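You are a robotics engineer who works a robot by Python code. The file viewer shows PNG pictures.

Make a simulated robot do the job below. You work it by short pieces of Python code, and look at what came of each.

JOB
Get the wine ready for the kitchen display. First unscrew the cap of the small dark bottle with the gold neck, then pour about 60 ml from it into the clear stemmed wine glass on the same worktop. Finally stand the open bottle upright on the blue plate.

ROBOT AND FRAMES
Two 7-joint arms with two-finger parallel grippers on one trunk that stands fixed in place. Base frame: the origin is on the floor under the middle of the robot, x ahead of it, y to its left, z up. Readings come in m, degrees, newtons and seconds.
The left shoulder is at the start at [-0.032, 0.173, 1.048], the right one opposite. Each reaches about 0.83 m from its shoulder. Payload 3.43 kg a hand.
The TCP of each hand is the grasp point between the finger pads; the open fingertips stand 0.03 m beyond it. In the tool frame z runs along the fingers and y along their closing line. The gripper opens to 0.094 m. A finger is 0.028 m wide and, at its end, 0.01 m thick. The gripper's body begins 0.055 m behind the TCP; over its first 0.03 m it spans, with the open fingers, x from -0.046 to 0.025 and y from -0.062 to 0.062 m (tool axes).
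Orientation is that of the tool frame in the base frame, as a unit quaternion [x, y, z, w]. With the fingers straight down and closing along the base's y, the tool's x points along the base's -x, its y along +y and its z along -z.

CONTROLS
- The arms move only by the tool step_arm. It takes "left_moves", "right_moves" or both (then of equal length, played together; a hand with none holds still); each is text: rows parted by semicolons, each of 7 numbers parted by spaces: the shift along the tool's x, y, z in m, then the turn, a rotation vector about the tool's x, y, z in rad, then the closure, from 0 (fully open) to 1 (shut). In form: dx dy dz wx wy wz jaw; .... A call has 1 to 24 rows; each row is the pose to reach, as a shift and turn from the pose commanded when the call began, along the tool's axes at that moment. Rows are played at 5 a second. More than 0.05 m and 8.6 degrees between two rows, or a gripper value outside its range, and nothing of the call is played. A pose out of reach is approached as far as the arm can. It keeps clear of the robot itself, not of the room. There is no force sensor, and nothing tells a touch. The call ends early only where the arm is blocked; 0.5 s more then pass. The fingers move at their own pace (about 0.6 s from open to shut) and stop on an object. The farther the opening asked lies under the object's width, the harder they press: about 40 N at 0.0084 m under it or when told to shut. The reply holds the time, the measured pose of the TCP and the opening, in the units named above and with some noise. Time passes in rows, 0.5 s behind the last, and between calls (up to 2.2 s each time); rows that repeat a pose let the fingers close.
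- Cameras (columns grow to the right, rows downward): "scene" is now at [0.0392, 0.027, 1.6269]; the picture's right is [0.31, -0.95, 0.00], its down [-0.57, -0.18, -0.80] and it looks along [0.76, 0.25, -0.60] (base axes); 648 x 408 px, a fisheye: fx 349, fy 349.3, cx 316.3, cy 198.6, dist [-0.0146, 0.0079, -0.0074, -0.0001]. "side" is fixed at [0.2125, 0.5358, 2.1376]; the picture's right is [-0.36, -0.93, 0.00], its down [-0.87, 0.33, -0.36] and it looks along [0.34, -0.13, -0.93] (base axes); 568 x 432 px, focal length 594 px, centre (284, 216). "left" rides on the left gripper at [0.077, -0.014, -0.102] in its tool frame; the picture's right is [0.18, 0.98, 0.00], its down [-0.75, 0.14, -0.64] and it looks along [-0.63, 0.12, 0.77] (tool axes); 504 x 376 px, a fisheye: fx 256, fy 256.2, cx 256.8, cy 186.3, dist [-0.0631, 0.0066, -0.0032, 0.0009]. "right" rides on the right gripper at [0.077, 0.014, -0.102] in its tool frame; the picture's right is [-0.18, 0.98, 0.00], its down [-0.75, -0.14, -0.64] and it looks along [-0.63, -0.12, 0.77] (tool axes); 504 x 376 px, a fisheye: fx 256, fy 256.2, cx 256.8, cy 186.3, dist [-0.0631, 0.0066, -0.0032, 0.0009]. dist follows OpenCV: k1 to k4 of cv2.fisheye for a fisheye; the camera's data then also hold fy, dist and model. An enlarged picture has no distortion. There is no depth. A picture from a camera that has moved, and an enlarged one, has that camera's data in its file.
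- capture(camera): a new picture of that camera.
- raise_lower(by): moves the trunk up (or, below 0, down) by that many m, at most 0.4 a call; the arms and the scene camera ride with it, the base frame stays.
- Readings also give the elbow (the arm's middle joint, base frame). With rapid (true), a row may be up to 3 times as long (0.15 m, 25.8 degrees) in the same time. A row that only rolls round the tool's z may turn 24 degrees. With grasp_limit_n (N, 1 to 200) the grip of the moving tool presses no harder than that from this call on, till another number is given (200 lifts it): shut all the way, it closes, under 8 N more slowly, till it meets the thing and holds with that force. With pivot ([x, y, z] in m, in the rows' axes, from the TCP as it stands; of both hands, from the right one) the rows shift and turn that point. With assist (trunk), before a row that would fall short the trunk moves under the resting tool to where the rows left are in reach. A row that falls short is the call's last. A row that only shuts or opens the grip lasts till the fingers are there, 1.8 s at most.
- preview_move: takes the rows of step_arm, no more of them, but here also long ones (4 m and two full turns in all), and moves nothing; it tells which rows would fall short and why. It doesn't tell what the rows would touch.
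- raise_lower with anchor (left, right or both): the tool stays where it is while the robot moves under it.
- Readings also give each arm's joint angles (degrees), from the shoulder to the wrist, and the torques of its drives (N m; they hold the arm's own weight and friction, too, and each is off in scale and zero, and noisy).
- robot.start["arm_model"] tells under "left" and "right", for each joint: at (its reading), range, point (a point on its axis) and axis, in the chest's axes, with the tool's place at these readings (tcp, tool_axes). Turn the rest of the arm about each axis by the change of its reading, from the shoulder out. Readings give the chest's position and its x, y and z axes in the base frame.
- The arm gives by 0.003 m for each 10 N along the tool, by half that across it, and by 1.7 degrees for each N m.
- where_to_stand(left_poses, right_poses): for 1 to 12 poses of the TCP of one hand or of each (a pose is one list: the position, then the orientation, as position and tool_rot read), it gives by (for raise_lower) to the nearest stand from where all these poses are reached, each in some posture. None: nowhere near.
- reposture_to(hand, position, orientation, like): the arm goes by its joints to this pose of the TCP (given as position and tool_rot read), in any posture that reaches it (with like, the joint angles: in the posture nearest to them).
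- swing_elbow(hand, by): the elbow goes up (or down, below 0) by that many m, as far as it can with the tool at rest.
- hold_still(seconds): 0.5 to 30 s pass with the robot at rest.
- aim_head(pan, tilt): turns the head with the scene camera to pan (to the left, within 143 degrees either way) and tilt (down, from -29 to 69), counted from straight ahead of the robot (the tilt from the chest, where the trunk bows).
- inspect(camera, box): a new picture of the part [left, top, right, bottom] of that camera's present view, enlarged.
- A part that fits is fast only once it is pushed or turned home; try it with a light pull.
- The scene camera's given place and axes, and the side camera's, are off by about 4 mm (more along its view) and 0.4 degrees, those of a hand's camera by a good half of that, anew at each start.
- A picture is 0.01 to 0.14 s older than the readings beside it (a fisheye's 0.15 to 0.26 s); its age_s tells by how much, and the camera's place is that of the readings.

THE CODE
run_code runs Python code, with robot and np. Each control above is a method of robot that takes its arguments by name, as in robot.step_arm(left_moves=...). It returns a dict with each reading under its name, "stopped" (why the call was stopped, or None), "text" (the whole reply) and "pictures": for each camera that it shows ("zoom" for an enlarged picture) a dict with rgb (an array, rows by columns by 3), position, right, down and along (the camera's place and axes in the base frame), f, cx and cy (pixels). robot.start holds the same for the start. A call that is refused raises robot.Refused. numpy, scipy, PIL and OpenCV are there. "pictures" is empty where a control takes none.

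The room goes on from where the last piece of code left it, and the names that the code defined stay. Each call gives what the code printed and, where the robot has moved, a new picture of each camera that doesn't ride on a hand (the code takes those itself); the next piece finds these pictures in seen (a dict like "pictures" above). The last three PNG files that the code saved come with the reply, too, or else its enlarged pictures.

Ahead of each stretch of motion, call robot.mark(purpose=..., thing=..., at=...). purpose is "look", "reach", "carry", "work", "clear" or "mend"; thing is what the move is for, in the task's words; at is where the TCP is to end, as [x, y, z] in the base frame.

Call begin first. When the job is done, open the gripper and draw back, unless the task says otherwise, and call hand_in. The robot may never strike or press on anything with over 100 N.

Request:
begin()

```text
The code runs in /workdir/runs/start0.
clock: 0.0
left_position: [0.2044, 0.2992, 1.2944]
left_tool_rot: [0.001, 1.0, 0.001, 0.001]
left_opening: 0.0938
left_joint angles: [50.2, -21.8, 33.6, 78.0, -5.8, 108.9, -20.8]
left_joint torques: [-0.83, -4.8, 0.34, -5.02, -0.01, 0.16, 0.03]
left_elbow: [-0.0458, 0.2007, 1.3696]
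right_position: [0.297, 0.0073, 1.296]
right_tool_rot: [0.0, 1.0, 0.0, 0.0]
right_opening: 0.0943
right_joint angles: [-63.6, 24.8, -25.7, 52.0, -9.2, 113.7, 35.2]
right_joint torques: [-3.2, -6.73, 0.55, -3.69, 0.0, 0.0, 0.02]
right_elbow: [0.0839, -0.1382, 1.3498]
trunk travel left (down, up): [-0.321, 0.014]
chest position: [-0.0616, -0.0, 1.0496]
chest axes: [[0.9957, -0.0002, -0.0931], [0.0002, 1.0, 0.0], [0.0931, 0.0, 0.9957]]
head pan, tilt: [17.9, 36.8]
at 0 s; pictures: scene, side
```

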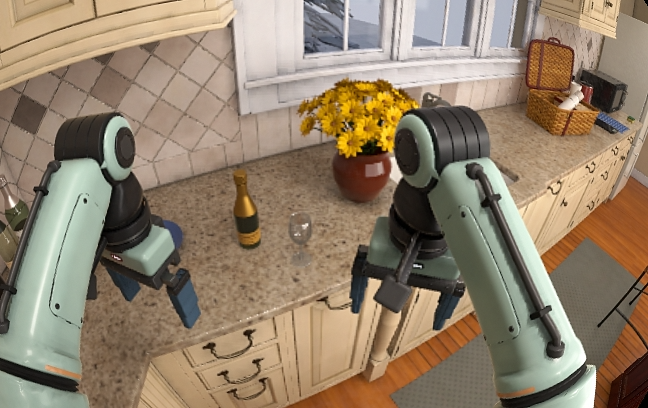

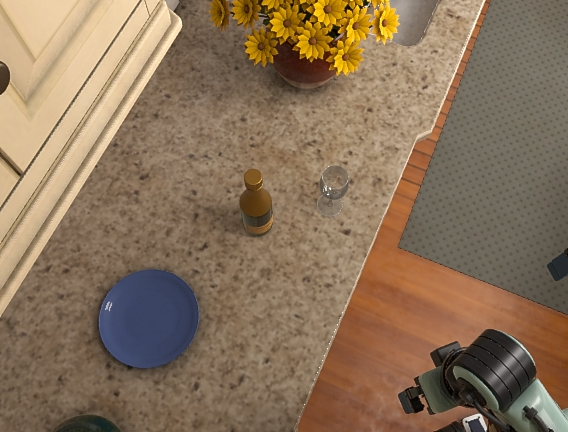

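```python
import json
s=robot.start
for k,v in s.items():
    if k=='pictures':
        for c,p in v.items():
            print(c,{kk:(vv if kk!='rgb' else vv.shape) for kk,vv in p.items()})
    else: print(k, v)
from PIL import Image
a=robot.inspect(camera='scene',box=[200,150,340,280])
b=robot.inspect(camera='side',box=[220,150,370,260])
for n,r in (('a',a),('b',b)):
    print(r['text'])
    p=r['pictures']['zoom']
    print({kk:(vv if kk!='rgb' else vv.shape) for kk,vv in p.items()})
    Image.fromarray(p['rgb']).save(n+'.png')
```

```text
stopped None
text clock: 0.0
left_position: [0.2044, 0.2992, 1.2944]
left_tool_rot: [0.001, 1.0, 0.001, 0.001]
left_opening: 0.0938
left_joint angles: [50.2, -21.8, 33.6, 78.0, -5.8, 108.9, -20.8]
left_joint torques: [-0.83, -4.8, 0.34, -5.02, -0.01, 0.16, 0.03]
left_elbow: [-0.0458, 0.2007, 1.3696]
right_position: [0.297, 0.0073, 1.296]
right_tool_rot: [0.0, 1.0, 0.0, 0.0]
right_opening: 0.0943
right_joint angles: [-63.6, 24.8, -25.7, 52.0, -9.2, 113.7, 35.2]
right_joint torques: [-3.2, -6.73, 0.55, -3.69, 0.0, 0.0, 0.02]
right_elbow: [0.0839, -0.1382, 1.3498]
trunk travel left (down, up): [-0.321, 0.014]
chest position: [-0.0616, -0.0, 1.0496]
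chest axes: [[0.9957, -0.0002, -0.0931], [0.0002, 1.0, 0.0], [0.0931, 0.0, 0.9957]]
head pan, tilt: [17.9, 36.8]
clock 0.0
left_position [0.2044, 0.2992, 1.2944]
left_tool_rot [0.001, 1.0, 0.001, 0.001]
left_opening 0.0938
left_joint angles [50.2, -21.8, 33.6, 78.0, -5.8, 108.9, -20.8]
left_joint torques [-0.83, -4.8, 0.34, -5.02, -0.01, 0.16, 0.03]
left_elbow [-0.0458, 0.2007, 1.3696]
right_position [0.297, 0.0073, 1.296]
right_tool_rot [0.0, 1.0, 0.0, 0.0]
right_opening 0.0943
right_joint angles [-63.6, 24.8, -25.7, 52.0, -9.2, 113.7, 35.2]
right_joint torques [-3.2, -6.73, 0.55, -3.69, 0.0, 0.0, 0.02]
right_elbow [0.0839, -0.1382, 1.3498]
trunk travel left (down, up) [-0.321, 0.014]
chest position [-0.0616, -0.0, 1.0496]
chest axes [[0.9957, -0.0002, -0.0931], [0.0002, 1.0, 0.0], [0.0931, 0.0, 0.9957]]
head pan, tilt [17.9, 36.8]
scene {'position': array([0.0392, 0.027 , 1.6269]), 'right': array([ 0.3063, -0.9519,  0.    ]), 'down': array([-0.5707, -0.1837, -0.8003]), 'along': array([ 0.7618,  0.2452, -0.5996]), 'f': 349.0, 'cx': 316.3, 'cy': 198.6, 'fy': 349.3, 'dist': array([-0.0146,  0.0079, -0.0074, -0.0001]), 'model': 'fisheye', 'age_s': 0.237, 'rgb': (408, 648, 3)}
right {'position': array([0.2208, 0.0214, 1.398 ]), 'right': array([0.1843, 0.9828, 0.0012]), 'down': array([ 0.7536, -0.1421,  0.6418]), 'along': array([ 0.631 , -0.1175, -0.7669]), 'f': 256.0, 'cx': 256.8, 'cy': 186.3, 'fy': 256.2, 'dist': array([-0.0631,  0.0066, -0.0032,  0.0009]), 'model': 'fisheye', 'age_s': 0.219, 'rgb': (376, 504, 3)}
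left {'position': array([0.1282, 0.2869, 1.3978]), 'right': array([-1.831e-01,  9.831e-01, -3.000e-04]), 'down': array([0.7536, 0.1406, 0.642 ]), 'along': array([ 0.6312,  0.1173, -0.7667]), 'f': 256.0, 'cx': 256.8, 'cy': 186.3, 'fy': 256.2, 'dist': array([-0.0631,  0.0066, -0.0032,  0.0009]), 'model': 'fisheye', 'age_s': 0.226, 'rgb': (376, 504, 3)}
side {'position': array([0.2125, 0.5358, 2.1376]), 'right': array([-0.3572, -0.934 ,  0.    ]), 'down': array([-0.8719,  0.3334, -0.3587]), 'along': array([ 0.3351, -0.1281, -0.9334]), 'f': 593.5, 'cx': 284.0, 'cy': 216.0, 'age_s': 0.096, 'rgb': (432, 568, 3)}
arm_model {'left': {'at': [50.22, -21.85, 33.58, 78.02, -5.77, 108.94, -20.77], 'range': [[-129.0, 129.0], [-84.0, 118.0], [-147.0, 147.0], [2.0, 147.0], [-164.0, 164.0], [-115.0, 115.0], [-172.0, 172.0]], 'point': [[0.03, 0.1192, -0.1485], [0.03, 0.1734, 0.0], [0.007, 0.1782, 0.0938], [-0.0141, 0.2012, 0.3201], [0.0518, 0.2324, 0.3909], [0.2239, 0.3002, 0.473], [0.2304, 0.3002, 0.4033]], 'axis': [[0.0, 0.3429, 0.9394], [-0.7685, 0.6011, -0.2194], [0.2381, -0.0496, -0.97], [-0.3118, 0.9419, -0.1247], [-0.8504, -0.3352, -0.4056], [-0.3528, 0.9351, -0.033], [-0.0932, 0.0, 0.9957]], 'slides': [False, False, False, False, False, False, False], 'tcp': [0.243, 0.3002, 0.2689], 'tool_axes': [[-0.9957, 0.0002, -0.0932], [0.0002, 1.0, 0.0], [0.0932, 0.0, -0.9957]]}, 'right': {'at': [-63.64, 24.83, -25.7, 51.98, -9.15, 113.74, 35.24], 'range': [[-129.0, 129.0], [-84.0, 118.0], [-147.0, 147.0], [2.0, 147.0], [-164.0, 164.0], [-115.0, 115.0], [-172.0, 172.0]], 'point': [[0.03, -0.1192, -0.1485], [0.03, -0.1734, 0.0], [0.048, -0.1694, 0.0949], [0.1168, -0.1372, 0.3104], [0.1729, -0.0997, 0.3864], [0.316, 0.0072, 0.4816], [0.3225, 0.0072, 0.4119]], 'axis': [[0.0, 0.3429, -0.9394], [-0.896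, 0.4171, 0.1522], [0.1865, 0.0423, 0.9816], [-0.6327, 0.7695, 0.087], [0.707, 0.528, 0.4705], [-0.5744, 0.8168, -0.0537], [0.0932, 0.0, -0.9957]], 'slides': [False, False, False, False, False, False, False], 'tcp': [0.3351, 0.0072, 0.2775], 'tool_axes': [[-0.9957, 0.0001, -0.0932], [0.0001, 1.0, 0.0], [0.0932, 0.0, -0.9957]]}}
4.39 times; it has an f, cx and cy of its own
{'position': array([0.0392, 0.027 , 1.6269]), 'right': array([ 0.3063, -0.9519,  0.    ]), 'down': array([-0.5707, -0.1837, -0.8003]), 'along': array([ 0.7618,  0.2452, -0.5996]), 'f': 1531.6, 'cx': 541.8, 'cy': 245.8, 'age_s': 0.237, 'rgb': (648, 648, 3)}
3.79 times; it has an f, cx and cy of its own
{'position': array([0.2125, 0.5358, 2.1376]), 'right': array([-0.3572, -0.934 ,  0.    ]), 'down': array([-0.8719,  0.3334, -0.3587]), 'along': array([ 0.3351, -0.1281, -0.9334]), 'f': 2247.2, 'cx': 242.3, 'cy': 257.7, 'age_s': 0.096, 'rgb': (432, 568, 3)}
at 0 s; pictures: a.png, b.png
```

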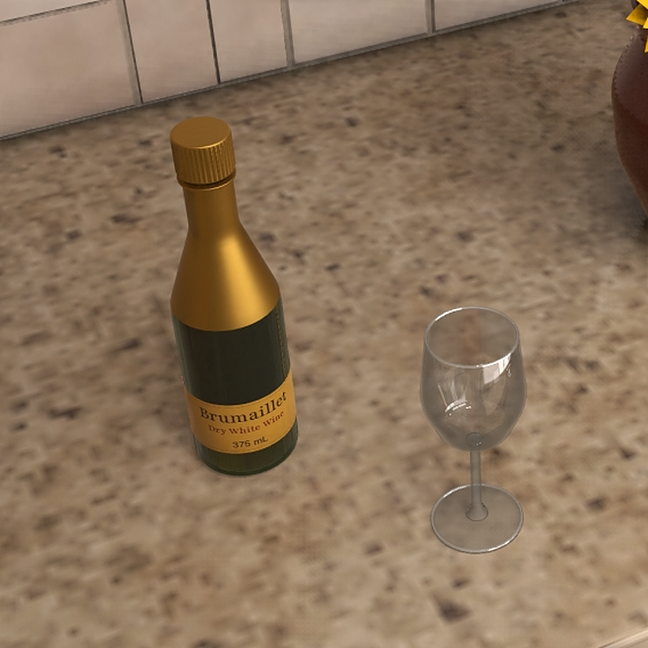

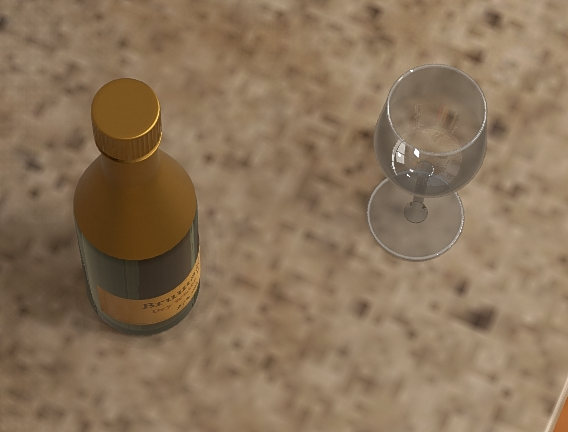

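```python
import cv2
from scipy.spatial.transform import Rotation as Rot
def ray(p,u,v):
    if p.get('model')=='fisheye':
        K=np.array([[p['f'],0,p['cx']],[0,p.get('fy',p['f']),p['cy']],[0,0,1.]])
        x,y=cv2.fisheye.undistortPoints(np.array([[[u,v]]],float),K,np.array(p['dist'],float))[0,0]
    else:
        x=(u-p['cx'])/p['f']; y=(v-p['cy'])/p['f']
    d=x*np.array(p['right'])+y*np.array(p['down'])+np.array(p['along'])
    return np.array(p['position']),d/np.linalg.norm(d)
def proj(p,X):
    X=np.atleast_2d(X)-np.array(p['position'])
    c=np.stack([X@p['right'],X@p['down'],X@p['along']],1)
    if p.get('model')=='fisheye':
        r=np.hypot(c[:,0],c[:,1]); th=np.arctan2(r,c[:,2]); k=p['dist']
        td=th*(1+k[0]*th**2+k[1]*th**4+k[2]*th**6+k[3]*th**8)
        s=td/np.maximum(r,1e-9)
        return np.stack([p['f']*c[:,0]*s+p['cx'],p.get('fy',p['f'])*c[:,1]*s+p['cy']],1)
    return np.stack([p['f']*c[:,0]/c[:,2]+p['cx'],p['f']*c[:,1]/c[:,2]+p['cy']],1)
def tri(rays):
    A=np.zeros((3,3));b=np.zeros(3)
    for o,d in rays:
        M=np.eye(3)-np.outer(d,d);A+=M;b+=M@o
    X=np.linalg.solve(A,b)
    return X,[np.linalg.norm(np.cross(X-o,d)) for o,d in rays]
def onz(p,u,v,z):
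    o,d=ray(p,u,v); return o+d*(z-o[2])/d[2]
pa=a['pictures']['zoom'];pb=b['pictures']['zoom']
print('cap top',tri([ray(pa,201,133),ray(pb,125.5,108)]))
print('rim',tri([ray(pa,472,337),ray(pb,436.5,109)]))
print('foot',tri([ray(pa,477,518),ray(pb,416,216)]))
Z={}
def zoom(cam,box,name):
    r=robot.inspect(camera=cam,box=box);p=r['pictures']['zoom'];Z[name]=p
    Image.fromarray(p['rgb']).save(name+'.png');print(name,r['text'],p['rgb'].shape);return p
zoom('scene',[200,160,295,260],'bot_sc')
zoom('scene',[260,195,345,275],'gl_sc')
zoom('side',[85,255,215,380],'plate_side')
```

```text
cap top (array([0.6536707 , 0.42472471, 1.17142932]), [np.float64(0.004428657570088605), np.float64(0.004428657570088667)])
rim (array([0.6370345 , 0.2637966 , 1.08012815]), [np.float64(0.004761490006821514), np.float64(0.004761490006821473)])
foot (array([0.63593509, 0.26465542, 0.9371779 ]), [np.float64(0.0051615771695691865), np.float64(0.005161577169569191)])
bot_sc 6.18 times; it has an f, cx and cy of its own (648, 648, 3)
gl_sc 6.93 times; it has an f, cx and cy of its own (648, 648, 3)
plate_side 3.46 times; it has an f, cx and cy of its own (432, 568, 3)
at 0 s; pictures: bot_sc.png, gl_sc.png, plate_side.png
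```

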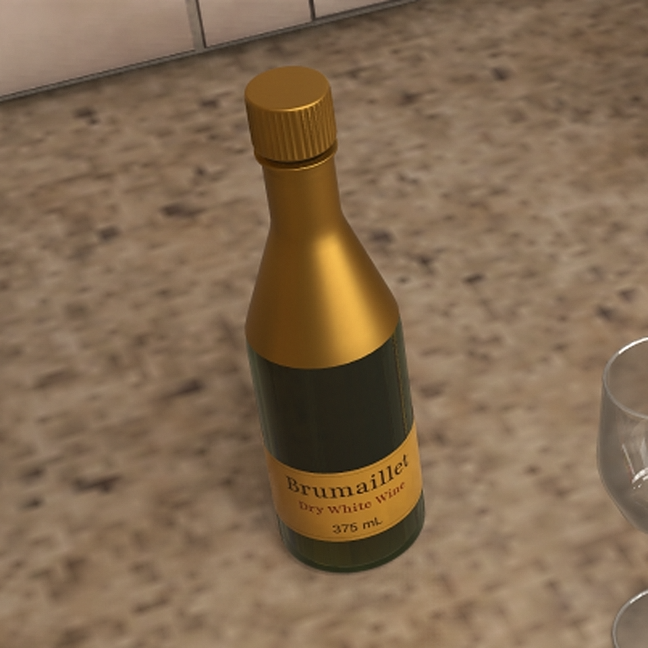

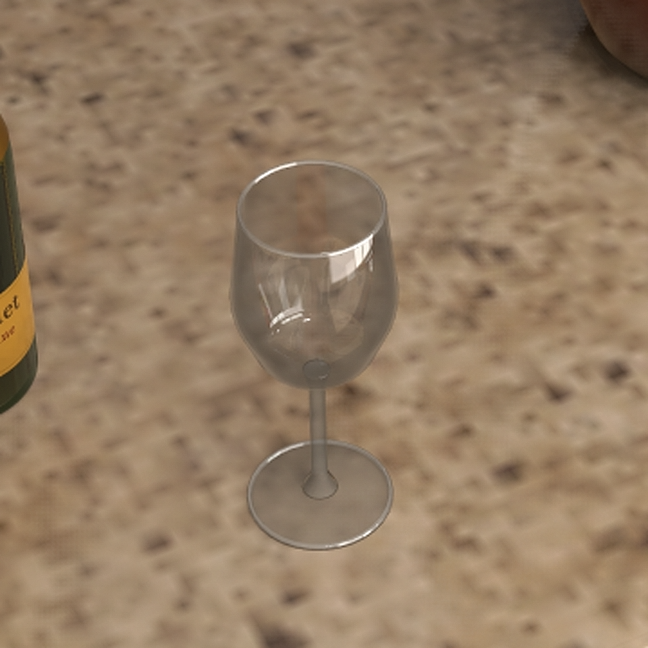

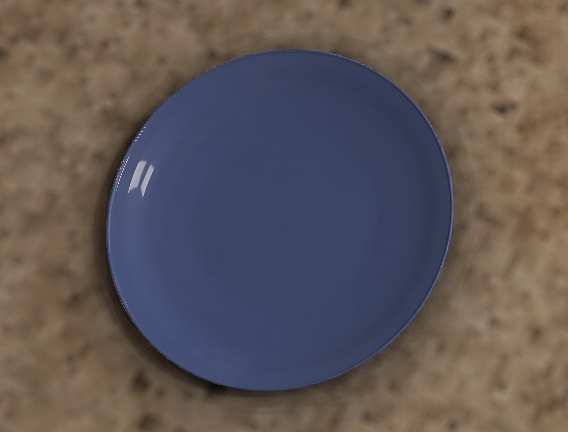

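```python
for c in ('left','right'):
    r=robot.capture(camera=c);p=r['pictures'][c];Z[c+'0']=p
    Image.fromarray(p['rgb']).resize((1008,752),Image.LANCZOS).save(c+'0.png')
    print(c,proj(p,[[0.654,0.425,1.171],[0.654,0.425,0.937],[0.637,0.264,1.08],[0.637,0.264,0.937]]))
print(onz(Z['plate_side'],280,220,0.95))
```

```text
left [[274.42103249 306.68245683]
 [271.08319491 229.52031871]
 [206.84356444 262.51127685]
 [213.53891651 217.91914259]]
right [[466.56776177 240.70634043]
 [427.6991341  176.68300336]
 [401.77942243 220.911182  ]
 [380.71707817 179.71850678]]
[0.52939269 0.70555106 0.95      ]
at 0 s; pictures: left0.png, right0.png
```

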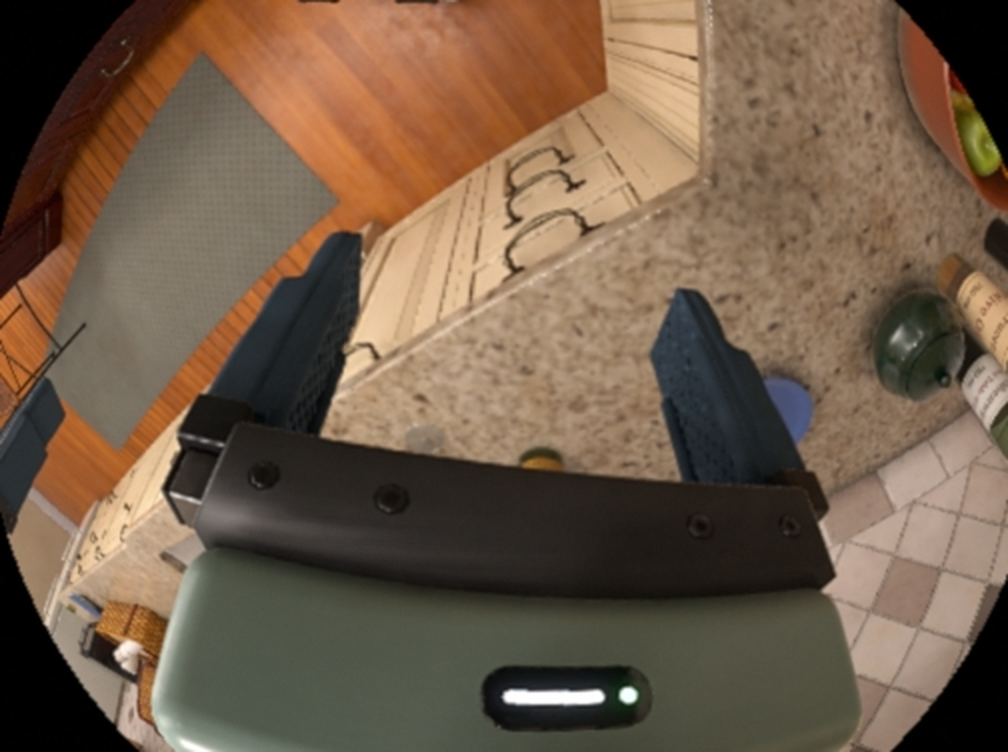

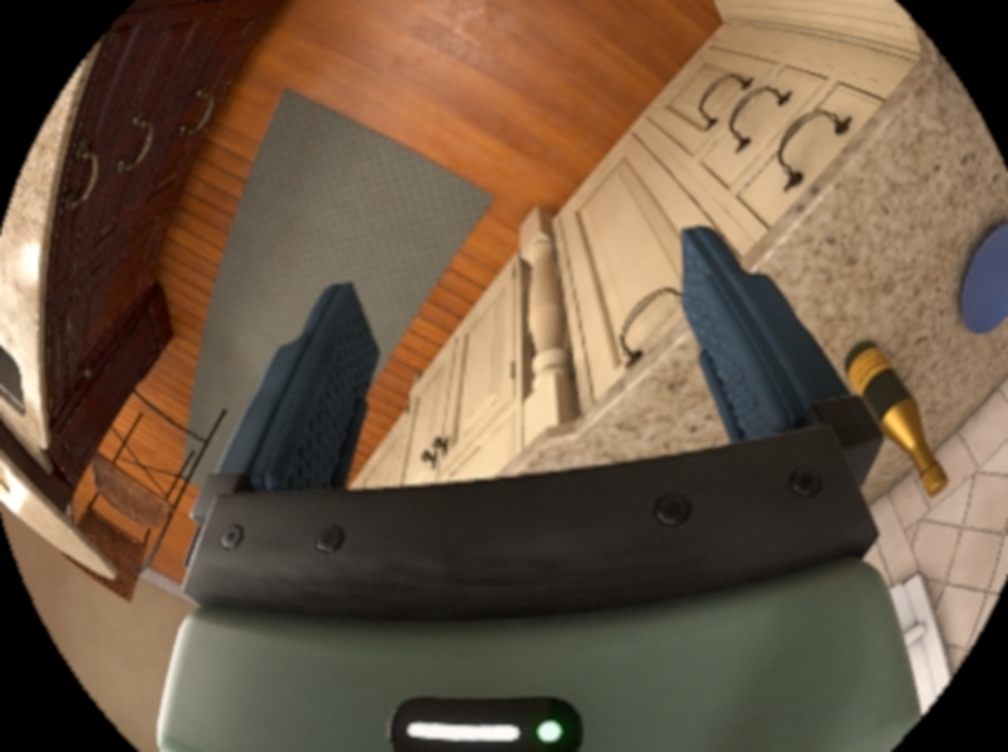

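```python
zoom('right',[410,160,490,255],'bot_r')
zoom('scene',[0,150,330,408],'left_area')
zoom('scene',[240,60,480,340],'right_area')
sd=s['pictures']['side'];sc=s['pictures']['scene']
for uv in [(298,432),(350,305),(415,142),(432,133),(485,0),(90,420),(305,85)]:
    print('side',uv,onz(sd,*uv,0.935).round(3))
for uv in [(152,352),(250,320),(350,288),(362,200),(160,187),(250,160)]:
    print('scene',uv,onz(sc,*uv,0.935).round(3))
for uv in [(702,178),(340,395),(700,20),(915,345)]:
    print('left',uv,onz(Z['left0'],uv[0]/2,uv[1]/2,0.935).round(3))
```

```text
bot_r 2.39 times; it has an f, cx and cy of its own (504, 504, 3)
left_area 1.08 times; it has an f, cx and cy of its own (648, 648, 3)
right_area 2.00 times; it has an f, cx and cy of its own (648, 648, 3)
side (298, 432) [0.223 0.503 0.935]
side (350, 305) [0.413 0.314 0.935]
side (415, 142) [0.706 0.027 0.935]
side (432, 133) [ 0.714 -0.019  0.935]
side (485, 0) [ 1.009 -0.312  0.935]
side (90, 420) [0.386 0.868 0.935]
side (305, 85) [0.937 0.205 0.935]
scene (152, 352) [0.243 0.489 0.935]
scene (250, 320) [0.419 0.313 0.935]
scene (350, 288) [0.588 0.115 0.935]
scene (362, 200) [0.957 0.164 0.935]
scene (160, 187) [0.808 0.888 0.935]
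scene (250, 160) [1.08  0.638 0.935]
left (702, 178) [0.231 0.494 0.935]
left (340, 395) [0.587 0.145 0.935]
left (700, 20) [0.074 0.446 0.935]
left (915, 345) [0.345 0.944 0.935]
at 0 s; pictures: bot_r.png, left_area.png, right_area.png
```

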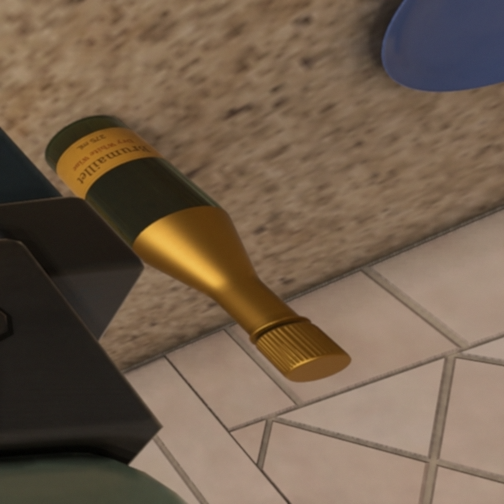

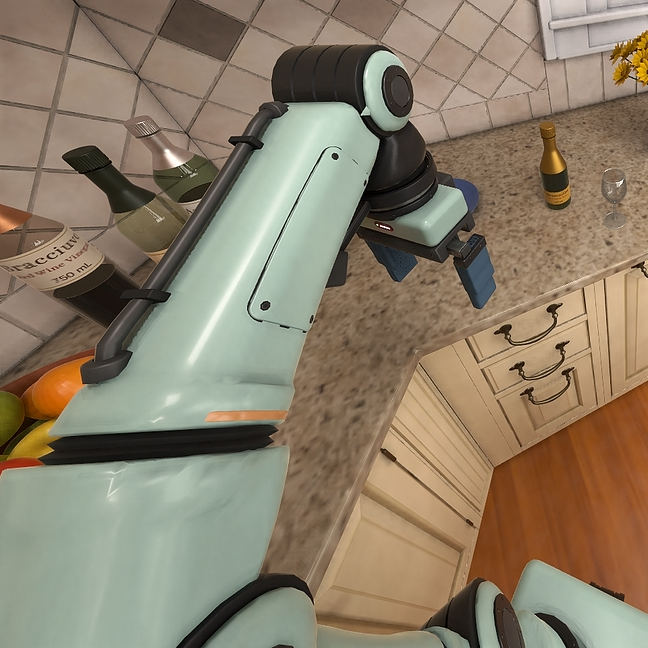

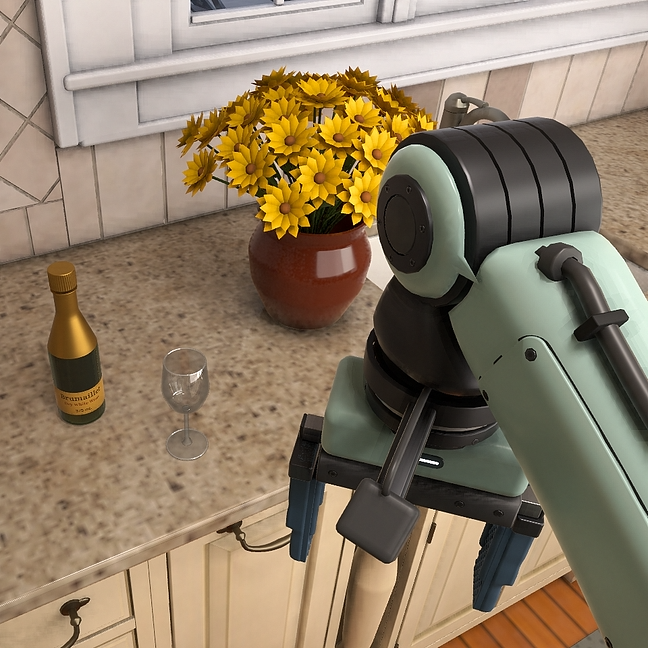

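```python
def Rxz(z,x):
    z=np.array(z,float);z/=np.linalg.norm(z);x=np.array(x,float);x=x-z*(x@z);x/=np.linalg.norm(x)
    return np.stack([x,np.cross(z,x),z],1)
def Q(R): return Rot.from_matrix(R).as_quat()
def pose(p,R): return [float(v) for v in p]+[float(v) for v in Q(R)]
for p in [(0.654,0.425,1.16),(0.47,0.33,0.965),(0.45,0.32,0.965),(0.55,0.23,0.965),(0.35,0.1,1.15),(0.47,0.33,1.17)]:
    for tilt in (0,15,30):
        d=np.array([p[0]+0.032,p[1]+0.173,0]);d/=np.linalg.norm(d)
        t=np.radians(tilt)
        R=Rxz(d*np.sin(t)+np.array([0,0,-np.cos(t)]),-d)
        r=robot.where_to_stand(right_poses=[pose(p,R)])
        print(p,tilt,r['text'])
```

```text
(0.654, 0.425, 1.16) 0 by: None
(0.654, 0.425, 1.16) 15 by: None
(0.654, 0.425, 1.16) 30 by: None
(0.47, 0.33, 0.965) 0 by: None
(0.47, 0.33, 0.965) 15 by: None
(0.47, 0.33, 0.965) 30 by: None
(0.45, 0.32, 0.965) 0 by: None
(0.45, 0.32, 0.965) 15 by: None
(0.45, 0.32, 0.965) 30 by: None
(0.55, 0.23, 0.965) 0 by: None
(0.55, 0.23, 0.965) 15 by: None
(0.55, 0.23, 0.965) 30 by: None
(0.35, 0.1, 1.15) 0 by: 0.0
(0.35, 0.1, 1.15) 15 by: 0.0
(0.35, 0.1, 1.15) 30 by: 0.0
(0.47, 0.33, 1.17) 0 by: None
(0.47, 0.33, 1.17) 15 by: None
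(0.47, 0.33, 1.17) 30 by: None
at 0 s; pictures: scene, side
```

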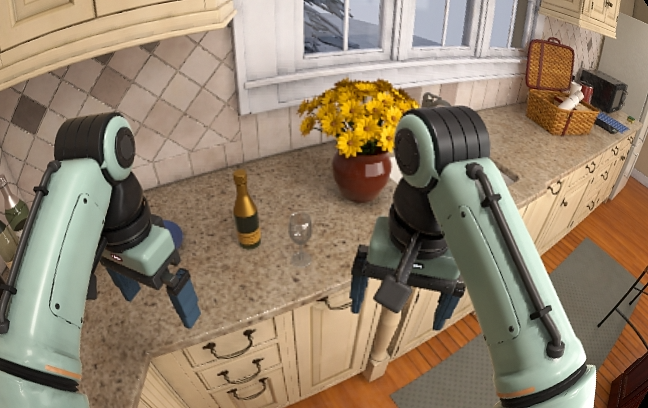

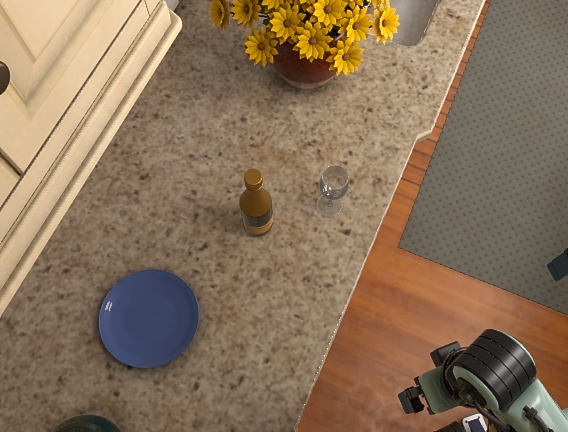

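```python
from scipy.optimize import least_squares
AM=s['arm_model']
CH={'p':np.array(s['chest position']),'R':np.array(s['chest axes']).T}
def rotm(ax,a):
    x,y,z=ax;c=np.cos(a);s_=np.sin(a);C=1-c
    return np.array([[c+x*x*C,x*y*C-z*s_,x*z*C+y*s_],[y*x*C+z*s_,c+y*y*C,y*z*C-x*s_],[z*x*C-y*s_,z*y*C+x*s_,c+z*z*C]])
MOD={}
for h in ('left','right'):
    m=AM[h];ax=np.array(m['axis']);ax/=np.linalg.norm(ax,axis=1)[:,None]
    Rt=Rot.from_matrix(np.array(m['tool_axes']).T).as_matrix()
    MOD[h]=dict(at=np.array(m['at']),rng=np.array(m['range']),pt=np.array(m['point']),ax=ax,tcp=np.array(m['tcp']),Rt=Rt)
def fk(h,q,full=False):
    m=MOD[h];R=CH['R'].copy();t=CH['p'].copy();pts=[];axs=[]
    for i in range(7):
        pts.append(R@m['pt'][i]+t);axs.append(R@m['ax'][i])
        Ri=rotm(m['ax'][i],np.radians(q[i]-m['at'][i]))
        t=t+R@(m['pt'][i]-Ri@m['pt'][i]);R=R@Ri
    p=R@m['tcp']+t;Rr=R@m['Rt']
    return (p,Rr,np.array(pts),np.array(axs)) if full else (p,Rr)
def ik(h,p,R,q0,iters=200,margin=2):
    m=MOD[h];q=np.array(q0,float)
    for it in range(iters):
        pc,Rc,pts,axs=fk(h,q,True)
        e=np.r_[p-pc,0.25*Rot.from_matrix(R@Rc.T).as_rotvec()]
        if np.linalg.norm(e)<2e-5:break
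        J=np.r_[np.cross(axs,pc-pts).T,0.25*axs.T]
        free=np.ones(7,bool)
        for _ in range(3):
            Jf=J*free
            dq=np.degrees(Jf.T@np.linalg.solve(Jf@Jf.T+1e-4*np.eye(6),e))
            hit=((q<=m['rng'][:,0]+margin)&(dq<0))|((q>=m['rng'][:,1]-margin)&(dq>0))
            if not hit.any():break
            free&=~hit
        mx=np.abs(dq).max()
        if mx>10:dq*=10/mx
        q=np.clip(q+dq,m['rng'][:,0]+margin,m['rng'][:,1]-margin)
    return q,np.linalg.norm(e)
for h in ('left','right'):
    p,R,pts,axs=fk(h,s[h+'_joint angles'],True);print(p,s[h+'_position'],pts.round(3))
rng=np.random.default_rng(0)
def iks(h,p,R,n=30):
    out=[]
    for i in range(n):
        q0=rng.uniform(MOD[h]['rng'][:,0],MOD[h]['rng'][:,1])
        q,e=ik(h,np.array(p,float),R,q0,80)
        if e<1e-3:out.append(q)
    return out
for p in [(0.47,0.33,0.955),(0.52,0.27,0.955),(0.43,0.36,0.955)]:
    for tilt in (30,40,45,50,60,75,90):
        d=np.array([p[0]+0.032,p[1]+0.173,0]);d/=np.linalg.norm(d)
        t=np.radians(tilt)
        z=d*np.sin(t)+np.array([0,0,-np.cos(t)])
        r=robot.where_to_stand(right_poses=[pose(p,Rxz(z,[0,0,1]))]);r2=robot.where_to_stand(right_poses=[pose(p,Rxz(z,[0,0,-1]))])
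        print(p,tilt,r['text'],r2['text'],len(iks('right',p,Rxz(z,[0,0,1]),10)))
```

```text
[0.20576651 0.3002888  1.29463791] [0.2044, 0.2992, 1.2944] [[-0.046  0.119  0.899]
 [-0.032  0.173  1.047]
 [-0.046  0.178  1.142]
 [-0.046  0.201  1.37 ]
 [ 0.027  0.233  1.434]
 [ 0.206  0.3    1.5  ]
 [ 0.206  0.3    1.43 ]]
[0.29823061 0.00672624 1.29468512] [0.297, 0.0073, 1.296] [[-0.046 -0.119  0.899]
 [-0.032 -0.173  1.047]
 [-0.005 -0.169  1.14 ]
 [ 0.084 -0.137  1.348]
 [ 0.147 -0.1    1.418]
 [ 0.298  0.007  1.5  ]
 [ 0.298  0.007  1.43 ]]
(0.47, 0.33, 0.955) 30 by: None by: None 4
(0.47, 0.33, 0.955) 40 by: 0.0 by: 0.0 5
(0.47, 0.33, 0.955) 45 by: 0.0 by: 0.0 10
(0.47, 0.33, 0.955) 50 by: 0.0 by: 0.0 7
(0.47, 0.33, 0.955) 60 by: 0.0 by: 0.0 5
(0.47, 0.33, 0.955) 75 by: 0.0 by: 0.0 4
(0.47, 0.33, 0.955) 90 by: 0.0 by: 0.0 2
(0.52, 0.27, 0.955) 30 by: None by: None 8
(0.52, 0.27, 0.955) 40 by: 0.0 by: 0.0 7
(0.52, 0.27, 0.955) 45 by: 0.0 by: 0.0 6
(0.52, 0.27, 0.955) 50 by: 0.0 by: 0.0 7
(0.52, 0.27, 0.955) 60 by: 0.0 by: 0.0 4
(0.52, 0.27, 0.955) 75 by: 0.0 by: 0.0 4
(0.52, 0.27, 0.955) 90 by: 0.0 by: 0.0 6
(0.43, 0.36, 0.955) 30 by: None by: None 7
(0.43, 0.36, 0.955) 40 by: 0.0 by: 0.0 4
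(0.43, 0.36, 0.955) 45 by: 0.0 by: 0.0 7
(0.43, 0.36, 0.955) 50 by: 0.0 by: 0.0 7
(0.43, 0.36, 0.955) 60 by: 0.0 by: 0.0 5
(0.43, 0.36, 0.955) 75 by: 0.0 by: 0.0 2
(0.43, 0.36, 0.955) 90 by: 0.0 by: 0.0 1
at 0 s; pictures: scene, side
```

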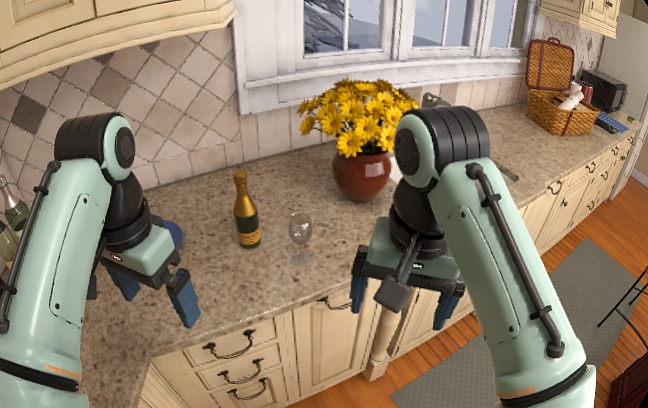

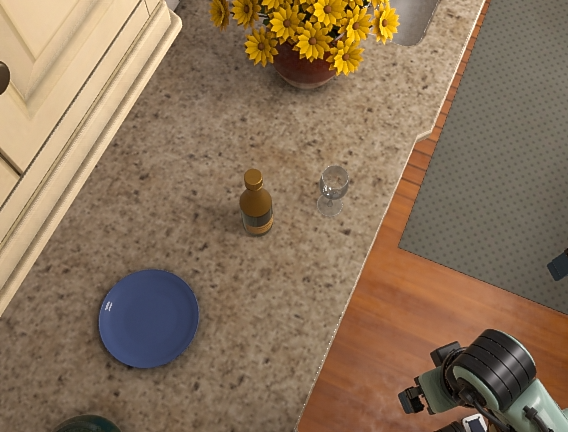

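```python
from PIL import ImageDraw
def circle(c,r,n=90,axis=None):
    t=np.linspace(0,2*np.pi,n)
    if axis is None: u=np.array([1.,0,0]);v=np.array([0,1.,0])
    else:
        ax=np.array(axis,float);ax/=np.linalg.norm(ax);u=np.cross(ax,[0.3,0.9,0.1]);u/=np.linalg.norm(u);v=np.cross(ax,u)
    return np.array(c)+r*(np.outer(np.cos(t),u)+np.outer(np.sin(t),v))
def overlay(p,curves,name,scale=1,crop=None,col=(0,255,0)):
    im=Image.fromarray(p['rgb']);im=im.resize((int(im.width*scale),int(im.height*scale)),Image.LANCZOS);d=ImageDraw.Draw(im)
    for c in curves:
        uv=(proj(p,c)+0.5)*scale-0.5
        for u,v in uv: d.ellipse([u-0.7,v-0.7,u+0.7,v+0.7],fill=col)
    if crop is not None: im=im.crop([int(x*scale) for x in crop])
    im.save(name+'.png')
print('cap top',tri([ray(Z['bot_sc'],288,88),ray(pb,125.5,108),ray(Z['bot_r'],320,368)]))
print('cap top sc+r',tri([ray(Z['bot_sc'],288,88),ray(Z['bot_r'],320,368)]))
print('cap top side+r',tri([ray(pb,125.5,108),ray(Z['bot_r'],320,368)]))
zoom('side',[230,163,290,240],'bot_side')
zoom('side',[305,155,365,222],'gl_side')
zoom('left',[195,200,295,240],'foot_left')
```

```text
cap top (array([0.64950868, 0.42409565, 1.1800906 ]), [np.float64(0.006341464972686579), np.float64(0.005446700862698554), np.float64(0.004329399917129585)])
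cap top sc+r (array([0.62595109, 0.40228613, 1.19636086]), [np.float64(5.1248372186913086e-05), np.float64(5.124837218667594e-05)])
cap top side+r (array([0.6476942 , 0.42695372, 1.18297359]), [np.float64(0.0033403005310982704), np.float64(0.003340300531098188)])
bot_side 5.61 times; it has an f, cx and cy of its own (432, 568, 3)
gl_side 6.45 times; it has an f, cx and cy of its own (432, 568, 3)
foot_left 4.86 times; it has an f, cx and cy of its own (504, 504, 3)
at 0 s; pictures: bot_side.png, gl_side.png, foot_left.png
```

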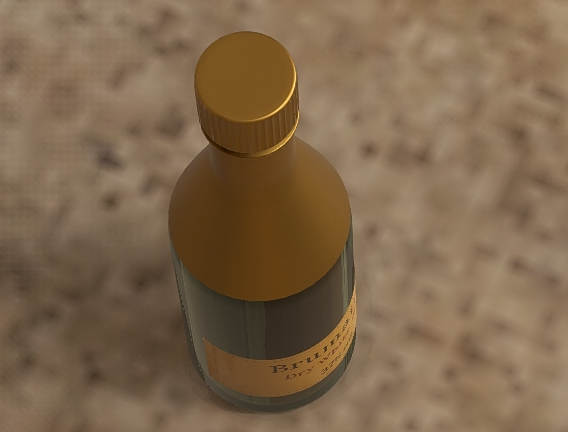

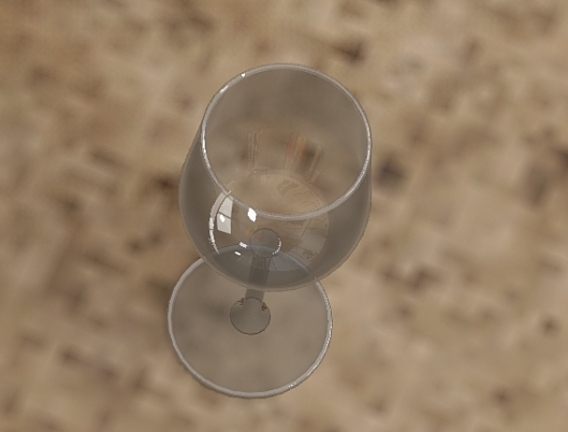

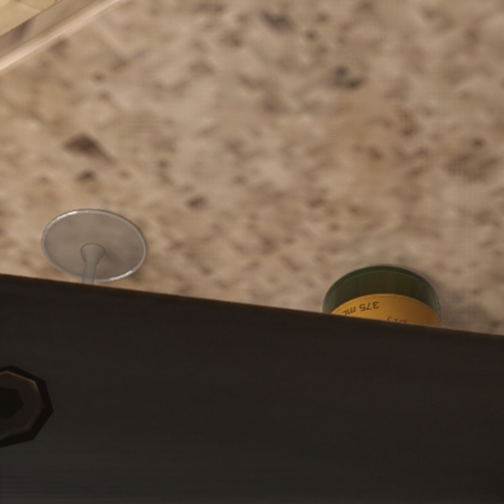

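```python
def ortho(p,x0,y0,half,z,res=0.001):
    n=int(2*half/res)
    xs=x0+(np.arange(n)-n/2+0.5)*res;ys=y0+(np.arange(n)-n/2+0.5)*res
    X,Y=np.meshgrid(xs,ys)
    uv=proj(p,np.stack([X.ravel(),Y.ravel(),np.full(X.size,z)],1)).astype(np.float32)
    g=cv2.cvtColor(p['rgb'],cv2.COLOR_RGB2GRAY).astype(np.float32)
    return cv2.remap(g,uv[:,0].reshape(n,n),uv[:,1].reshape(n,n),cv2.INTER_LINEAR,borderValue=np.nan)
def look_at(cam,base,X,halfpx):
    uv=proj(base,X)[0];H,W=base['rgb'].shape[:2]
    box=[uv[0]-halfpx,uv[1]-halfpx,uv[0]+halfpx,uv[1]+halfpx]
    if box[0]<0 or box[1]<0 or box[2]>W or box[3]>H:return None
    return robot.inspect(camera=cam,box=[int(round(v)) for v in box])['pictures']['zoom']
BASE={'scene':sc,'side':sd,'left':Z['left0'],'right':Z['right0']}
def bp(g):
    g=np.nan_to_num(g,nan=np.nanmean(g));return cv2.GaussianBlur(g,(0,0),1.5)-cv2.GaussianBlur(g,(0,0),10)
ZC=0.935
pts=[(x,y) for x in np.arange(0.28,0.95,0.08) for y in np.arange(0.12,0.85,0.08) if x+y>0.80 and x+y<1.35]
matches=[]
import time;t0=time.time()
for (x,y) in pts:
    X=np.array([x,y,ZC])
    ref=look_at('side',sd,X,40)
    if ref is None:continue
    T=bp(ortho(ref,x,y,0.035,ZC))
    obs={'side':(ref,proj(ref,X)[0])}
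    for cam in ('scene','left','right'):
        p=look_at(cam,BASE[cam],X,36)
        if p is None:continue
        I=bp(ortho(p,x,y,0.06,ZC))
        cc=cv2.matchTemplate(I,T,cv2.TM_CCOEFF_NORMED);_,mx,_,loc=cv2.minMaxLoc(cc)
        if mx>0.7 and 0<loc[0]<cc.shape[1]-1 and 0<loc[1]<cc.shape[0]-1:
            i,j=loc
            sx=0.5*(cc[j,i-1]-cc[j,i+1])/(cc[j,i-1]-2*cc[j,i]+cc[j,i+1]);sy=0.5*(cc[j-1,i]-cc[j+1,i])/(cc[j-1,i]-2*cc[j,i]+cc[j+1,i])
            d=np.array([i+sx-25,j+sy-25,0])*0.001
            obs[cam]=(p,proj(p,X+d)[0])
            print((round(x,2),round(y,2)),cam,round(mx,2),(d[:2]*1000).round(1))
    if len(obs)>1:matches.append((X,{c:ray(p,*uv) for c,(p,uv) in obs.items()}))
    if time.time()-t0>200:break
print(len(matches),time.time()-t0)
Image.fromarray(np.zeros((8,8,3),np.uint8)).save('x.png')
```

```text
(np.float64(0.36), np.float64(0.6)) scene 0.8 [ 7.8 -4.7]
(np.float64(0.44), np.float64(0.44)) scene 0.83 [ 8.9 -5.2]
(np.float64(0.44), np.float64(0.44)) left 0.97 [ 8.4 -4.6]
(np.float64(0.44), np.float64(0.44)) right 0.95 [8.3 8.1]
(np.float64(0.44), np.float64(0.52)) right 0.96 [8.  9.9]
(np.float64(0.44), np.float64(0.76)) left 0.75 [10.  -1.3]
(np.float64(0.44), np.float64(0.84)) left 0.97 [ 8.  -2.4]
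(np.float64(0.52), np.float64(0.36)) scene 0.98 [ 9.3 -5.2]
(np.float64(0.52), np.float64(0.36)) left 0.97 [ 9.8 -5. ]
(np.float64(0.52), np.float64(0.36)) right 0.97 [10.1  5.8]
(np.float64(0.52), np.float64(0.44)) scene 0.98 [ 9.2 -4.7]
(np.float64(0.52), np.float64(0.44)) left 0.97 [ 9.7 -4.7]
(np.float64(0.52), np.float64(0.44)) right 0.95 [10.9  8.3]
(np.float64(0.52), np.float64(0.52)) scene 0.76 [ 9.2 -4.2]
(np.float64(0.52), np.float64(0.52)) left 0.73 [ 9.4 -3.8]
(np.float64(0.52), np.float64(0.52)) right 0.96 [10.6 10.7]
(np.float64(0.6), np.float64(0.28)) scene 0.92 [ 9.8 -5.2]
(np.float64(0.6), np.float64(0.28)) left 0.92 [11.  -6.4]
(np.float64(0.6), np.float64(0.36)) scene 0.97 [ 9.4 -4.9]
(np.float64(0.6), np.float64(0.36)) left 0.97 [10.8 -5.5]
(np.float64(0.6), np.float64(0.44)) scene 0.71 [11.9 -3.8]
(np.float64(0.6), np.float64(0.44)) left 0.7 [13.7 -4.3]
(np.float64(0.6), np.float64(0.44)) right 0.71 [16.3  9.4]
(np.float64(0.6), np.float64(0.52)) scene 0.97 [ 9.2 -3.7]
(np.float64(0.6), np.float64(0.52)) left 0.96 [10.2 -3.9]
(np.float64(0.6), np.float64(0.52)) right 0.94 [12.9 10.9]
(np.float64(0.6), np.float64(0.6)) scene 0.88 [ 9.  -2.7]
(np.float64(0.68), np.float64(0.12)) right 0.96 [14.5 -1.1]
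(np.float64(0.68), np.float64(0.6)) scene 0.96 [ 9.5 -2.6]
(np.float64(0.68), np.float64(0.6)) right 0.94 [15.8 14. ]
(np.float64(0.76), np.float64(0.2)) scene 0.95 [10.5 -5.4]
(np.float64(0.84), np.float64(0.2)) scene 0.98 [10.8 -4.8]
(np.float64(0.84), np.float64(0.28)) scene 0.89 [10.8 -4.3]
(np.float64(0.84), np.float64(0.36)) scene 0.83 [10.7 -3.4]
(np.float64(0.84), np.float64(0.44)) scene 0.97 [10.4 -3.2]
(np.float64(0.92), np.float64(0.28)) scene 0.93 [11. -4.]
(np.float64(0.92), np.float64(0.36)) scene 0.98 [10.9 -3.3]
22 130.8050820827484
at 0 s; pictures: x.png
```

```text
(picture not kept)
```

```python
CAMS=['scene','side','left','right']
SIG={'scene':(0.004,0.006,0.4),'side':(0.004,0.006,0.4),'left':(0.0022,0.0033,0.22),'right':(0.0022,0.0033,0.22)}
def camR(p): return np.stack([p['right'],p['down'],p['along']],1)
def cray(cam,o,d,x,Rc):
    return o+Rc@x[:3], Rc@Rot.from_rotvec(x[3:]).as_matrix()@Rc.T@d
good=[m for m in matches if not (abs(m[0][0]-0.6)<0.01 and abs(m[0][1]-0.44)<0.01)]
capobs={'scene':ray(Z['bot_sc'],288,88),'side':ray(Z['bot_side'],246,77),'right':ray(Z['bot_r'],320,368)}
rimobs={'scene':ray(Z['gl_sc'],312,208.5),'side':ray(Z['gl_side'],286.5,140)}
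footobs={'scene':ray(Z['gl_sc'],320.5,494),'side':ray(Z['gl_side'],250,321),'left':ray(Z['foot_left'],94,245)}
def resid(x):
    r=[];zc=x[24]
    C={c:x[6*i:6*i+6] for i,c in enumerate(CAMS)}
    for c in CAMS:
        a_,b_,g=SIG[c];r+=list(C[c][:3]/np.array([a_,a_,b_])*1.7)+list(np.degrees(C[c][3:])/g*1.7)
    for X,obs in good:
        P=[]
        for c,(o,d) in obs.items():
            o,d=cray(c,o,d,C[c],camR(BASE[c]));P.append(o+d*(zc-o[2])/d[2])
        P=np.array(P);r+=list(((P-P.mean(0))[:,:2]/0.0004).ravel())
    for obs in (capobs,rimobs,footobs):
        rs=[cray(c,o,d,C[c],camR(BASE[c])) for c,(o,d) in obs.items()]
        X,_=tri(rs)
        for o,d in rs:r+=list(np.cross(X-o,d)/0.0005)
    return np.array(r)
sol=least_squares(resid,np.r_[np.zeros(24),0.935],loss='soft_l1',x_scale=0.001)
CAL={c:sol.x[6*i:6*i+6] for i,c in enumerate(CAMS)};ZC=sol.x[24]
cov=np.linalg.inv(sol.jac.T@sol.jac)
print('zc',ZC,np.sqrt(cov[24,24]),'cost',sol.cost,len(sol.fun))
for c in CAMS:print(c,(CAL[c][:3]*1000).round(1),np.degrees(CAL[c][3:]).round(2))
def fix(p,cam):
    q=dict(p);Rc=camR(p);x=CAL[cam];q['position']=np.array(p['position'])+Rc@x[:3];Rn=Rc@Rot.from_rotvec(x[3:]).as_matrix()
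    q['right'],q['down'],q['along']=Rn.T;return q
for n,obs in (('cap',capobs),('rim',rimobs),('foot',footobs)):
    print(n,tri([cray(c,o,d,CAL[c],camR(BASE[c])) for c,(o,d) in obs.items()]))
```

```text
zc 0.9421158060785334 0.0034824799007100995 cost 18.028677173231127 158
scene [-8.3 -1.4 -4. ] [-0.05  0.39 -0.07]
side [ 1.2 -1.5  0.3] [ 0.23  0.16 -0.08]
left [-0.2 -0.1 -0.9] [0.02 0.07 0.  ]
right [ 0.2 -0.3  5.5] [ 0.13 -0.14 -0.17]
cap (array([0.65064332, 0.42215524, 1.17832403]), [np.float64(0.0003810816927745859), np.float64(0.00037181678890907204), np.float64(0.00013971144873879722)])
rim (array([0.63530604, 0.26199696, 1.0867008 ]), [np.float64(0.00027150552830625005), np.float64(0.00022967234971548088)])
foot (array([0.63530685, 0.26222641, 0.94325661]), [np.float64(0.00028534460661661055), np.float64(0.00021625801374303464), np.float64(0.00020012615185746705)])
at 0 s; pictures: none, as the robot has not moved
```

```python
F={k:fix(Z[k],c) for k,c in (('bot_sc','scene'),('gl_sc','scene'),('bot_side','side'),('gl_side','side'),('bot_r','right'),('plate_side','side'),('foot_left','left'))}
B0=np.array([0.6506,0.4222,ZC]);G0=np.array([0.6353,0.2621,ZC])
def rz(p,u,v,c):
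    # silhouette point -> (height, radius) of closest approach to the vertical axis through c
    o,d=ray(p,u,v);t=-((o-c)[:2]@d[:2])/(d[:2]@d[:2]);X=o+t*d
    return round(X[2]-c[2],4),round(np.linalg.norm((X-c)[:2]),4)
def front(p,u,v,c,r):
    o,d=ray(p,u,v);A=d[:2]@d[:2];Bq=2*(o-c)[:2]@d[:2];Cq=(o-c)[:2]@(o-c)[:2]-r*r
    t=(-Bq-np.sqrt(Bq*Bq-4*A*Cq))/2/A;return round((o+t*d)[2]-c[2],4)
p=F['bot_sc']
for uv in [(245,95),(331,84),(252,140),(337,130),(263,170),(335,160),(270,225),(343,210),(246,330),(399,305),(262,440),(414,420),(277,535),(425,515)]:print(uv,rz(p,*uv,B0))
for n in ('bot_sc','gl_sc'):
    Image.fromarray(Z[n]['rgb']).crop((200,40,460,600)).resize((780,1680),Image.LANCZOS).save(n+'_big.png')
```

```text
(245, 95) (np.float64(0.2357), np.float64(0.016))
(331, 84) (np.float64(0.2356), np.float64(0.0169))
(252, 140) (np.float64(0.2149), np.float64(0.0161))
(337, 130) (np.float64(0.2142), np.float64(0.0167))
(263, 170) (np.float64(0.2001), np.float64(0.0139))
(335, 160) (np.float64(0.2002), np.float64(0.0143))
(270, 225) (np.float64(0.1734), np.float64(0.0147))
(343, 210) (np.float64(0.1756), np.float64(0.0147))
(246, 330) (np.float64(0.1231), np.float64(0.0312))
(399, 305) (np.float64(0.124), np.float64(0.0322))
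(262, 440) (np.float64(0.0625), np.float64(0.0328))
(414, 420) (np.float64(0.0597), np.float64(0.0325))
(277, 535) (np.float64(0.0059), np.float64(0.0338))
(425, 515) (np.float64(0.0024), np.float64(0.0321))
at 0 s; pictures: bot_sc_big.png, gl_sc_big.png
```

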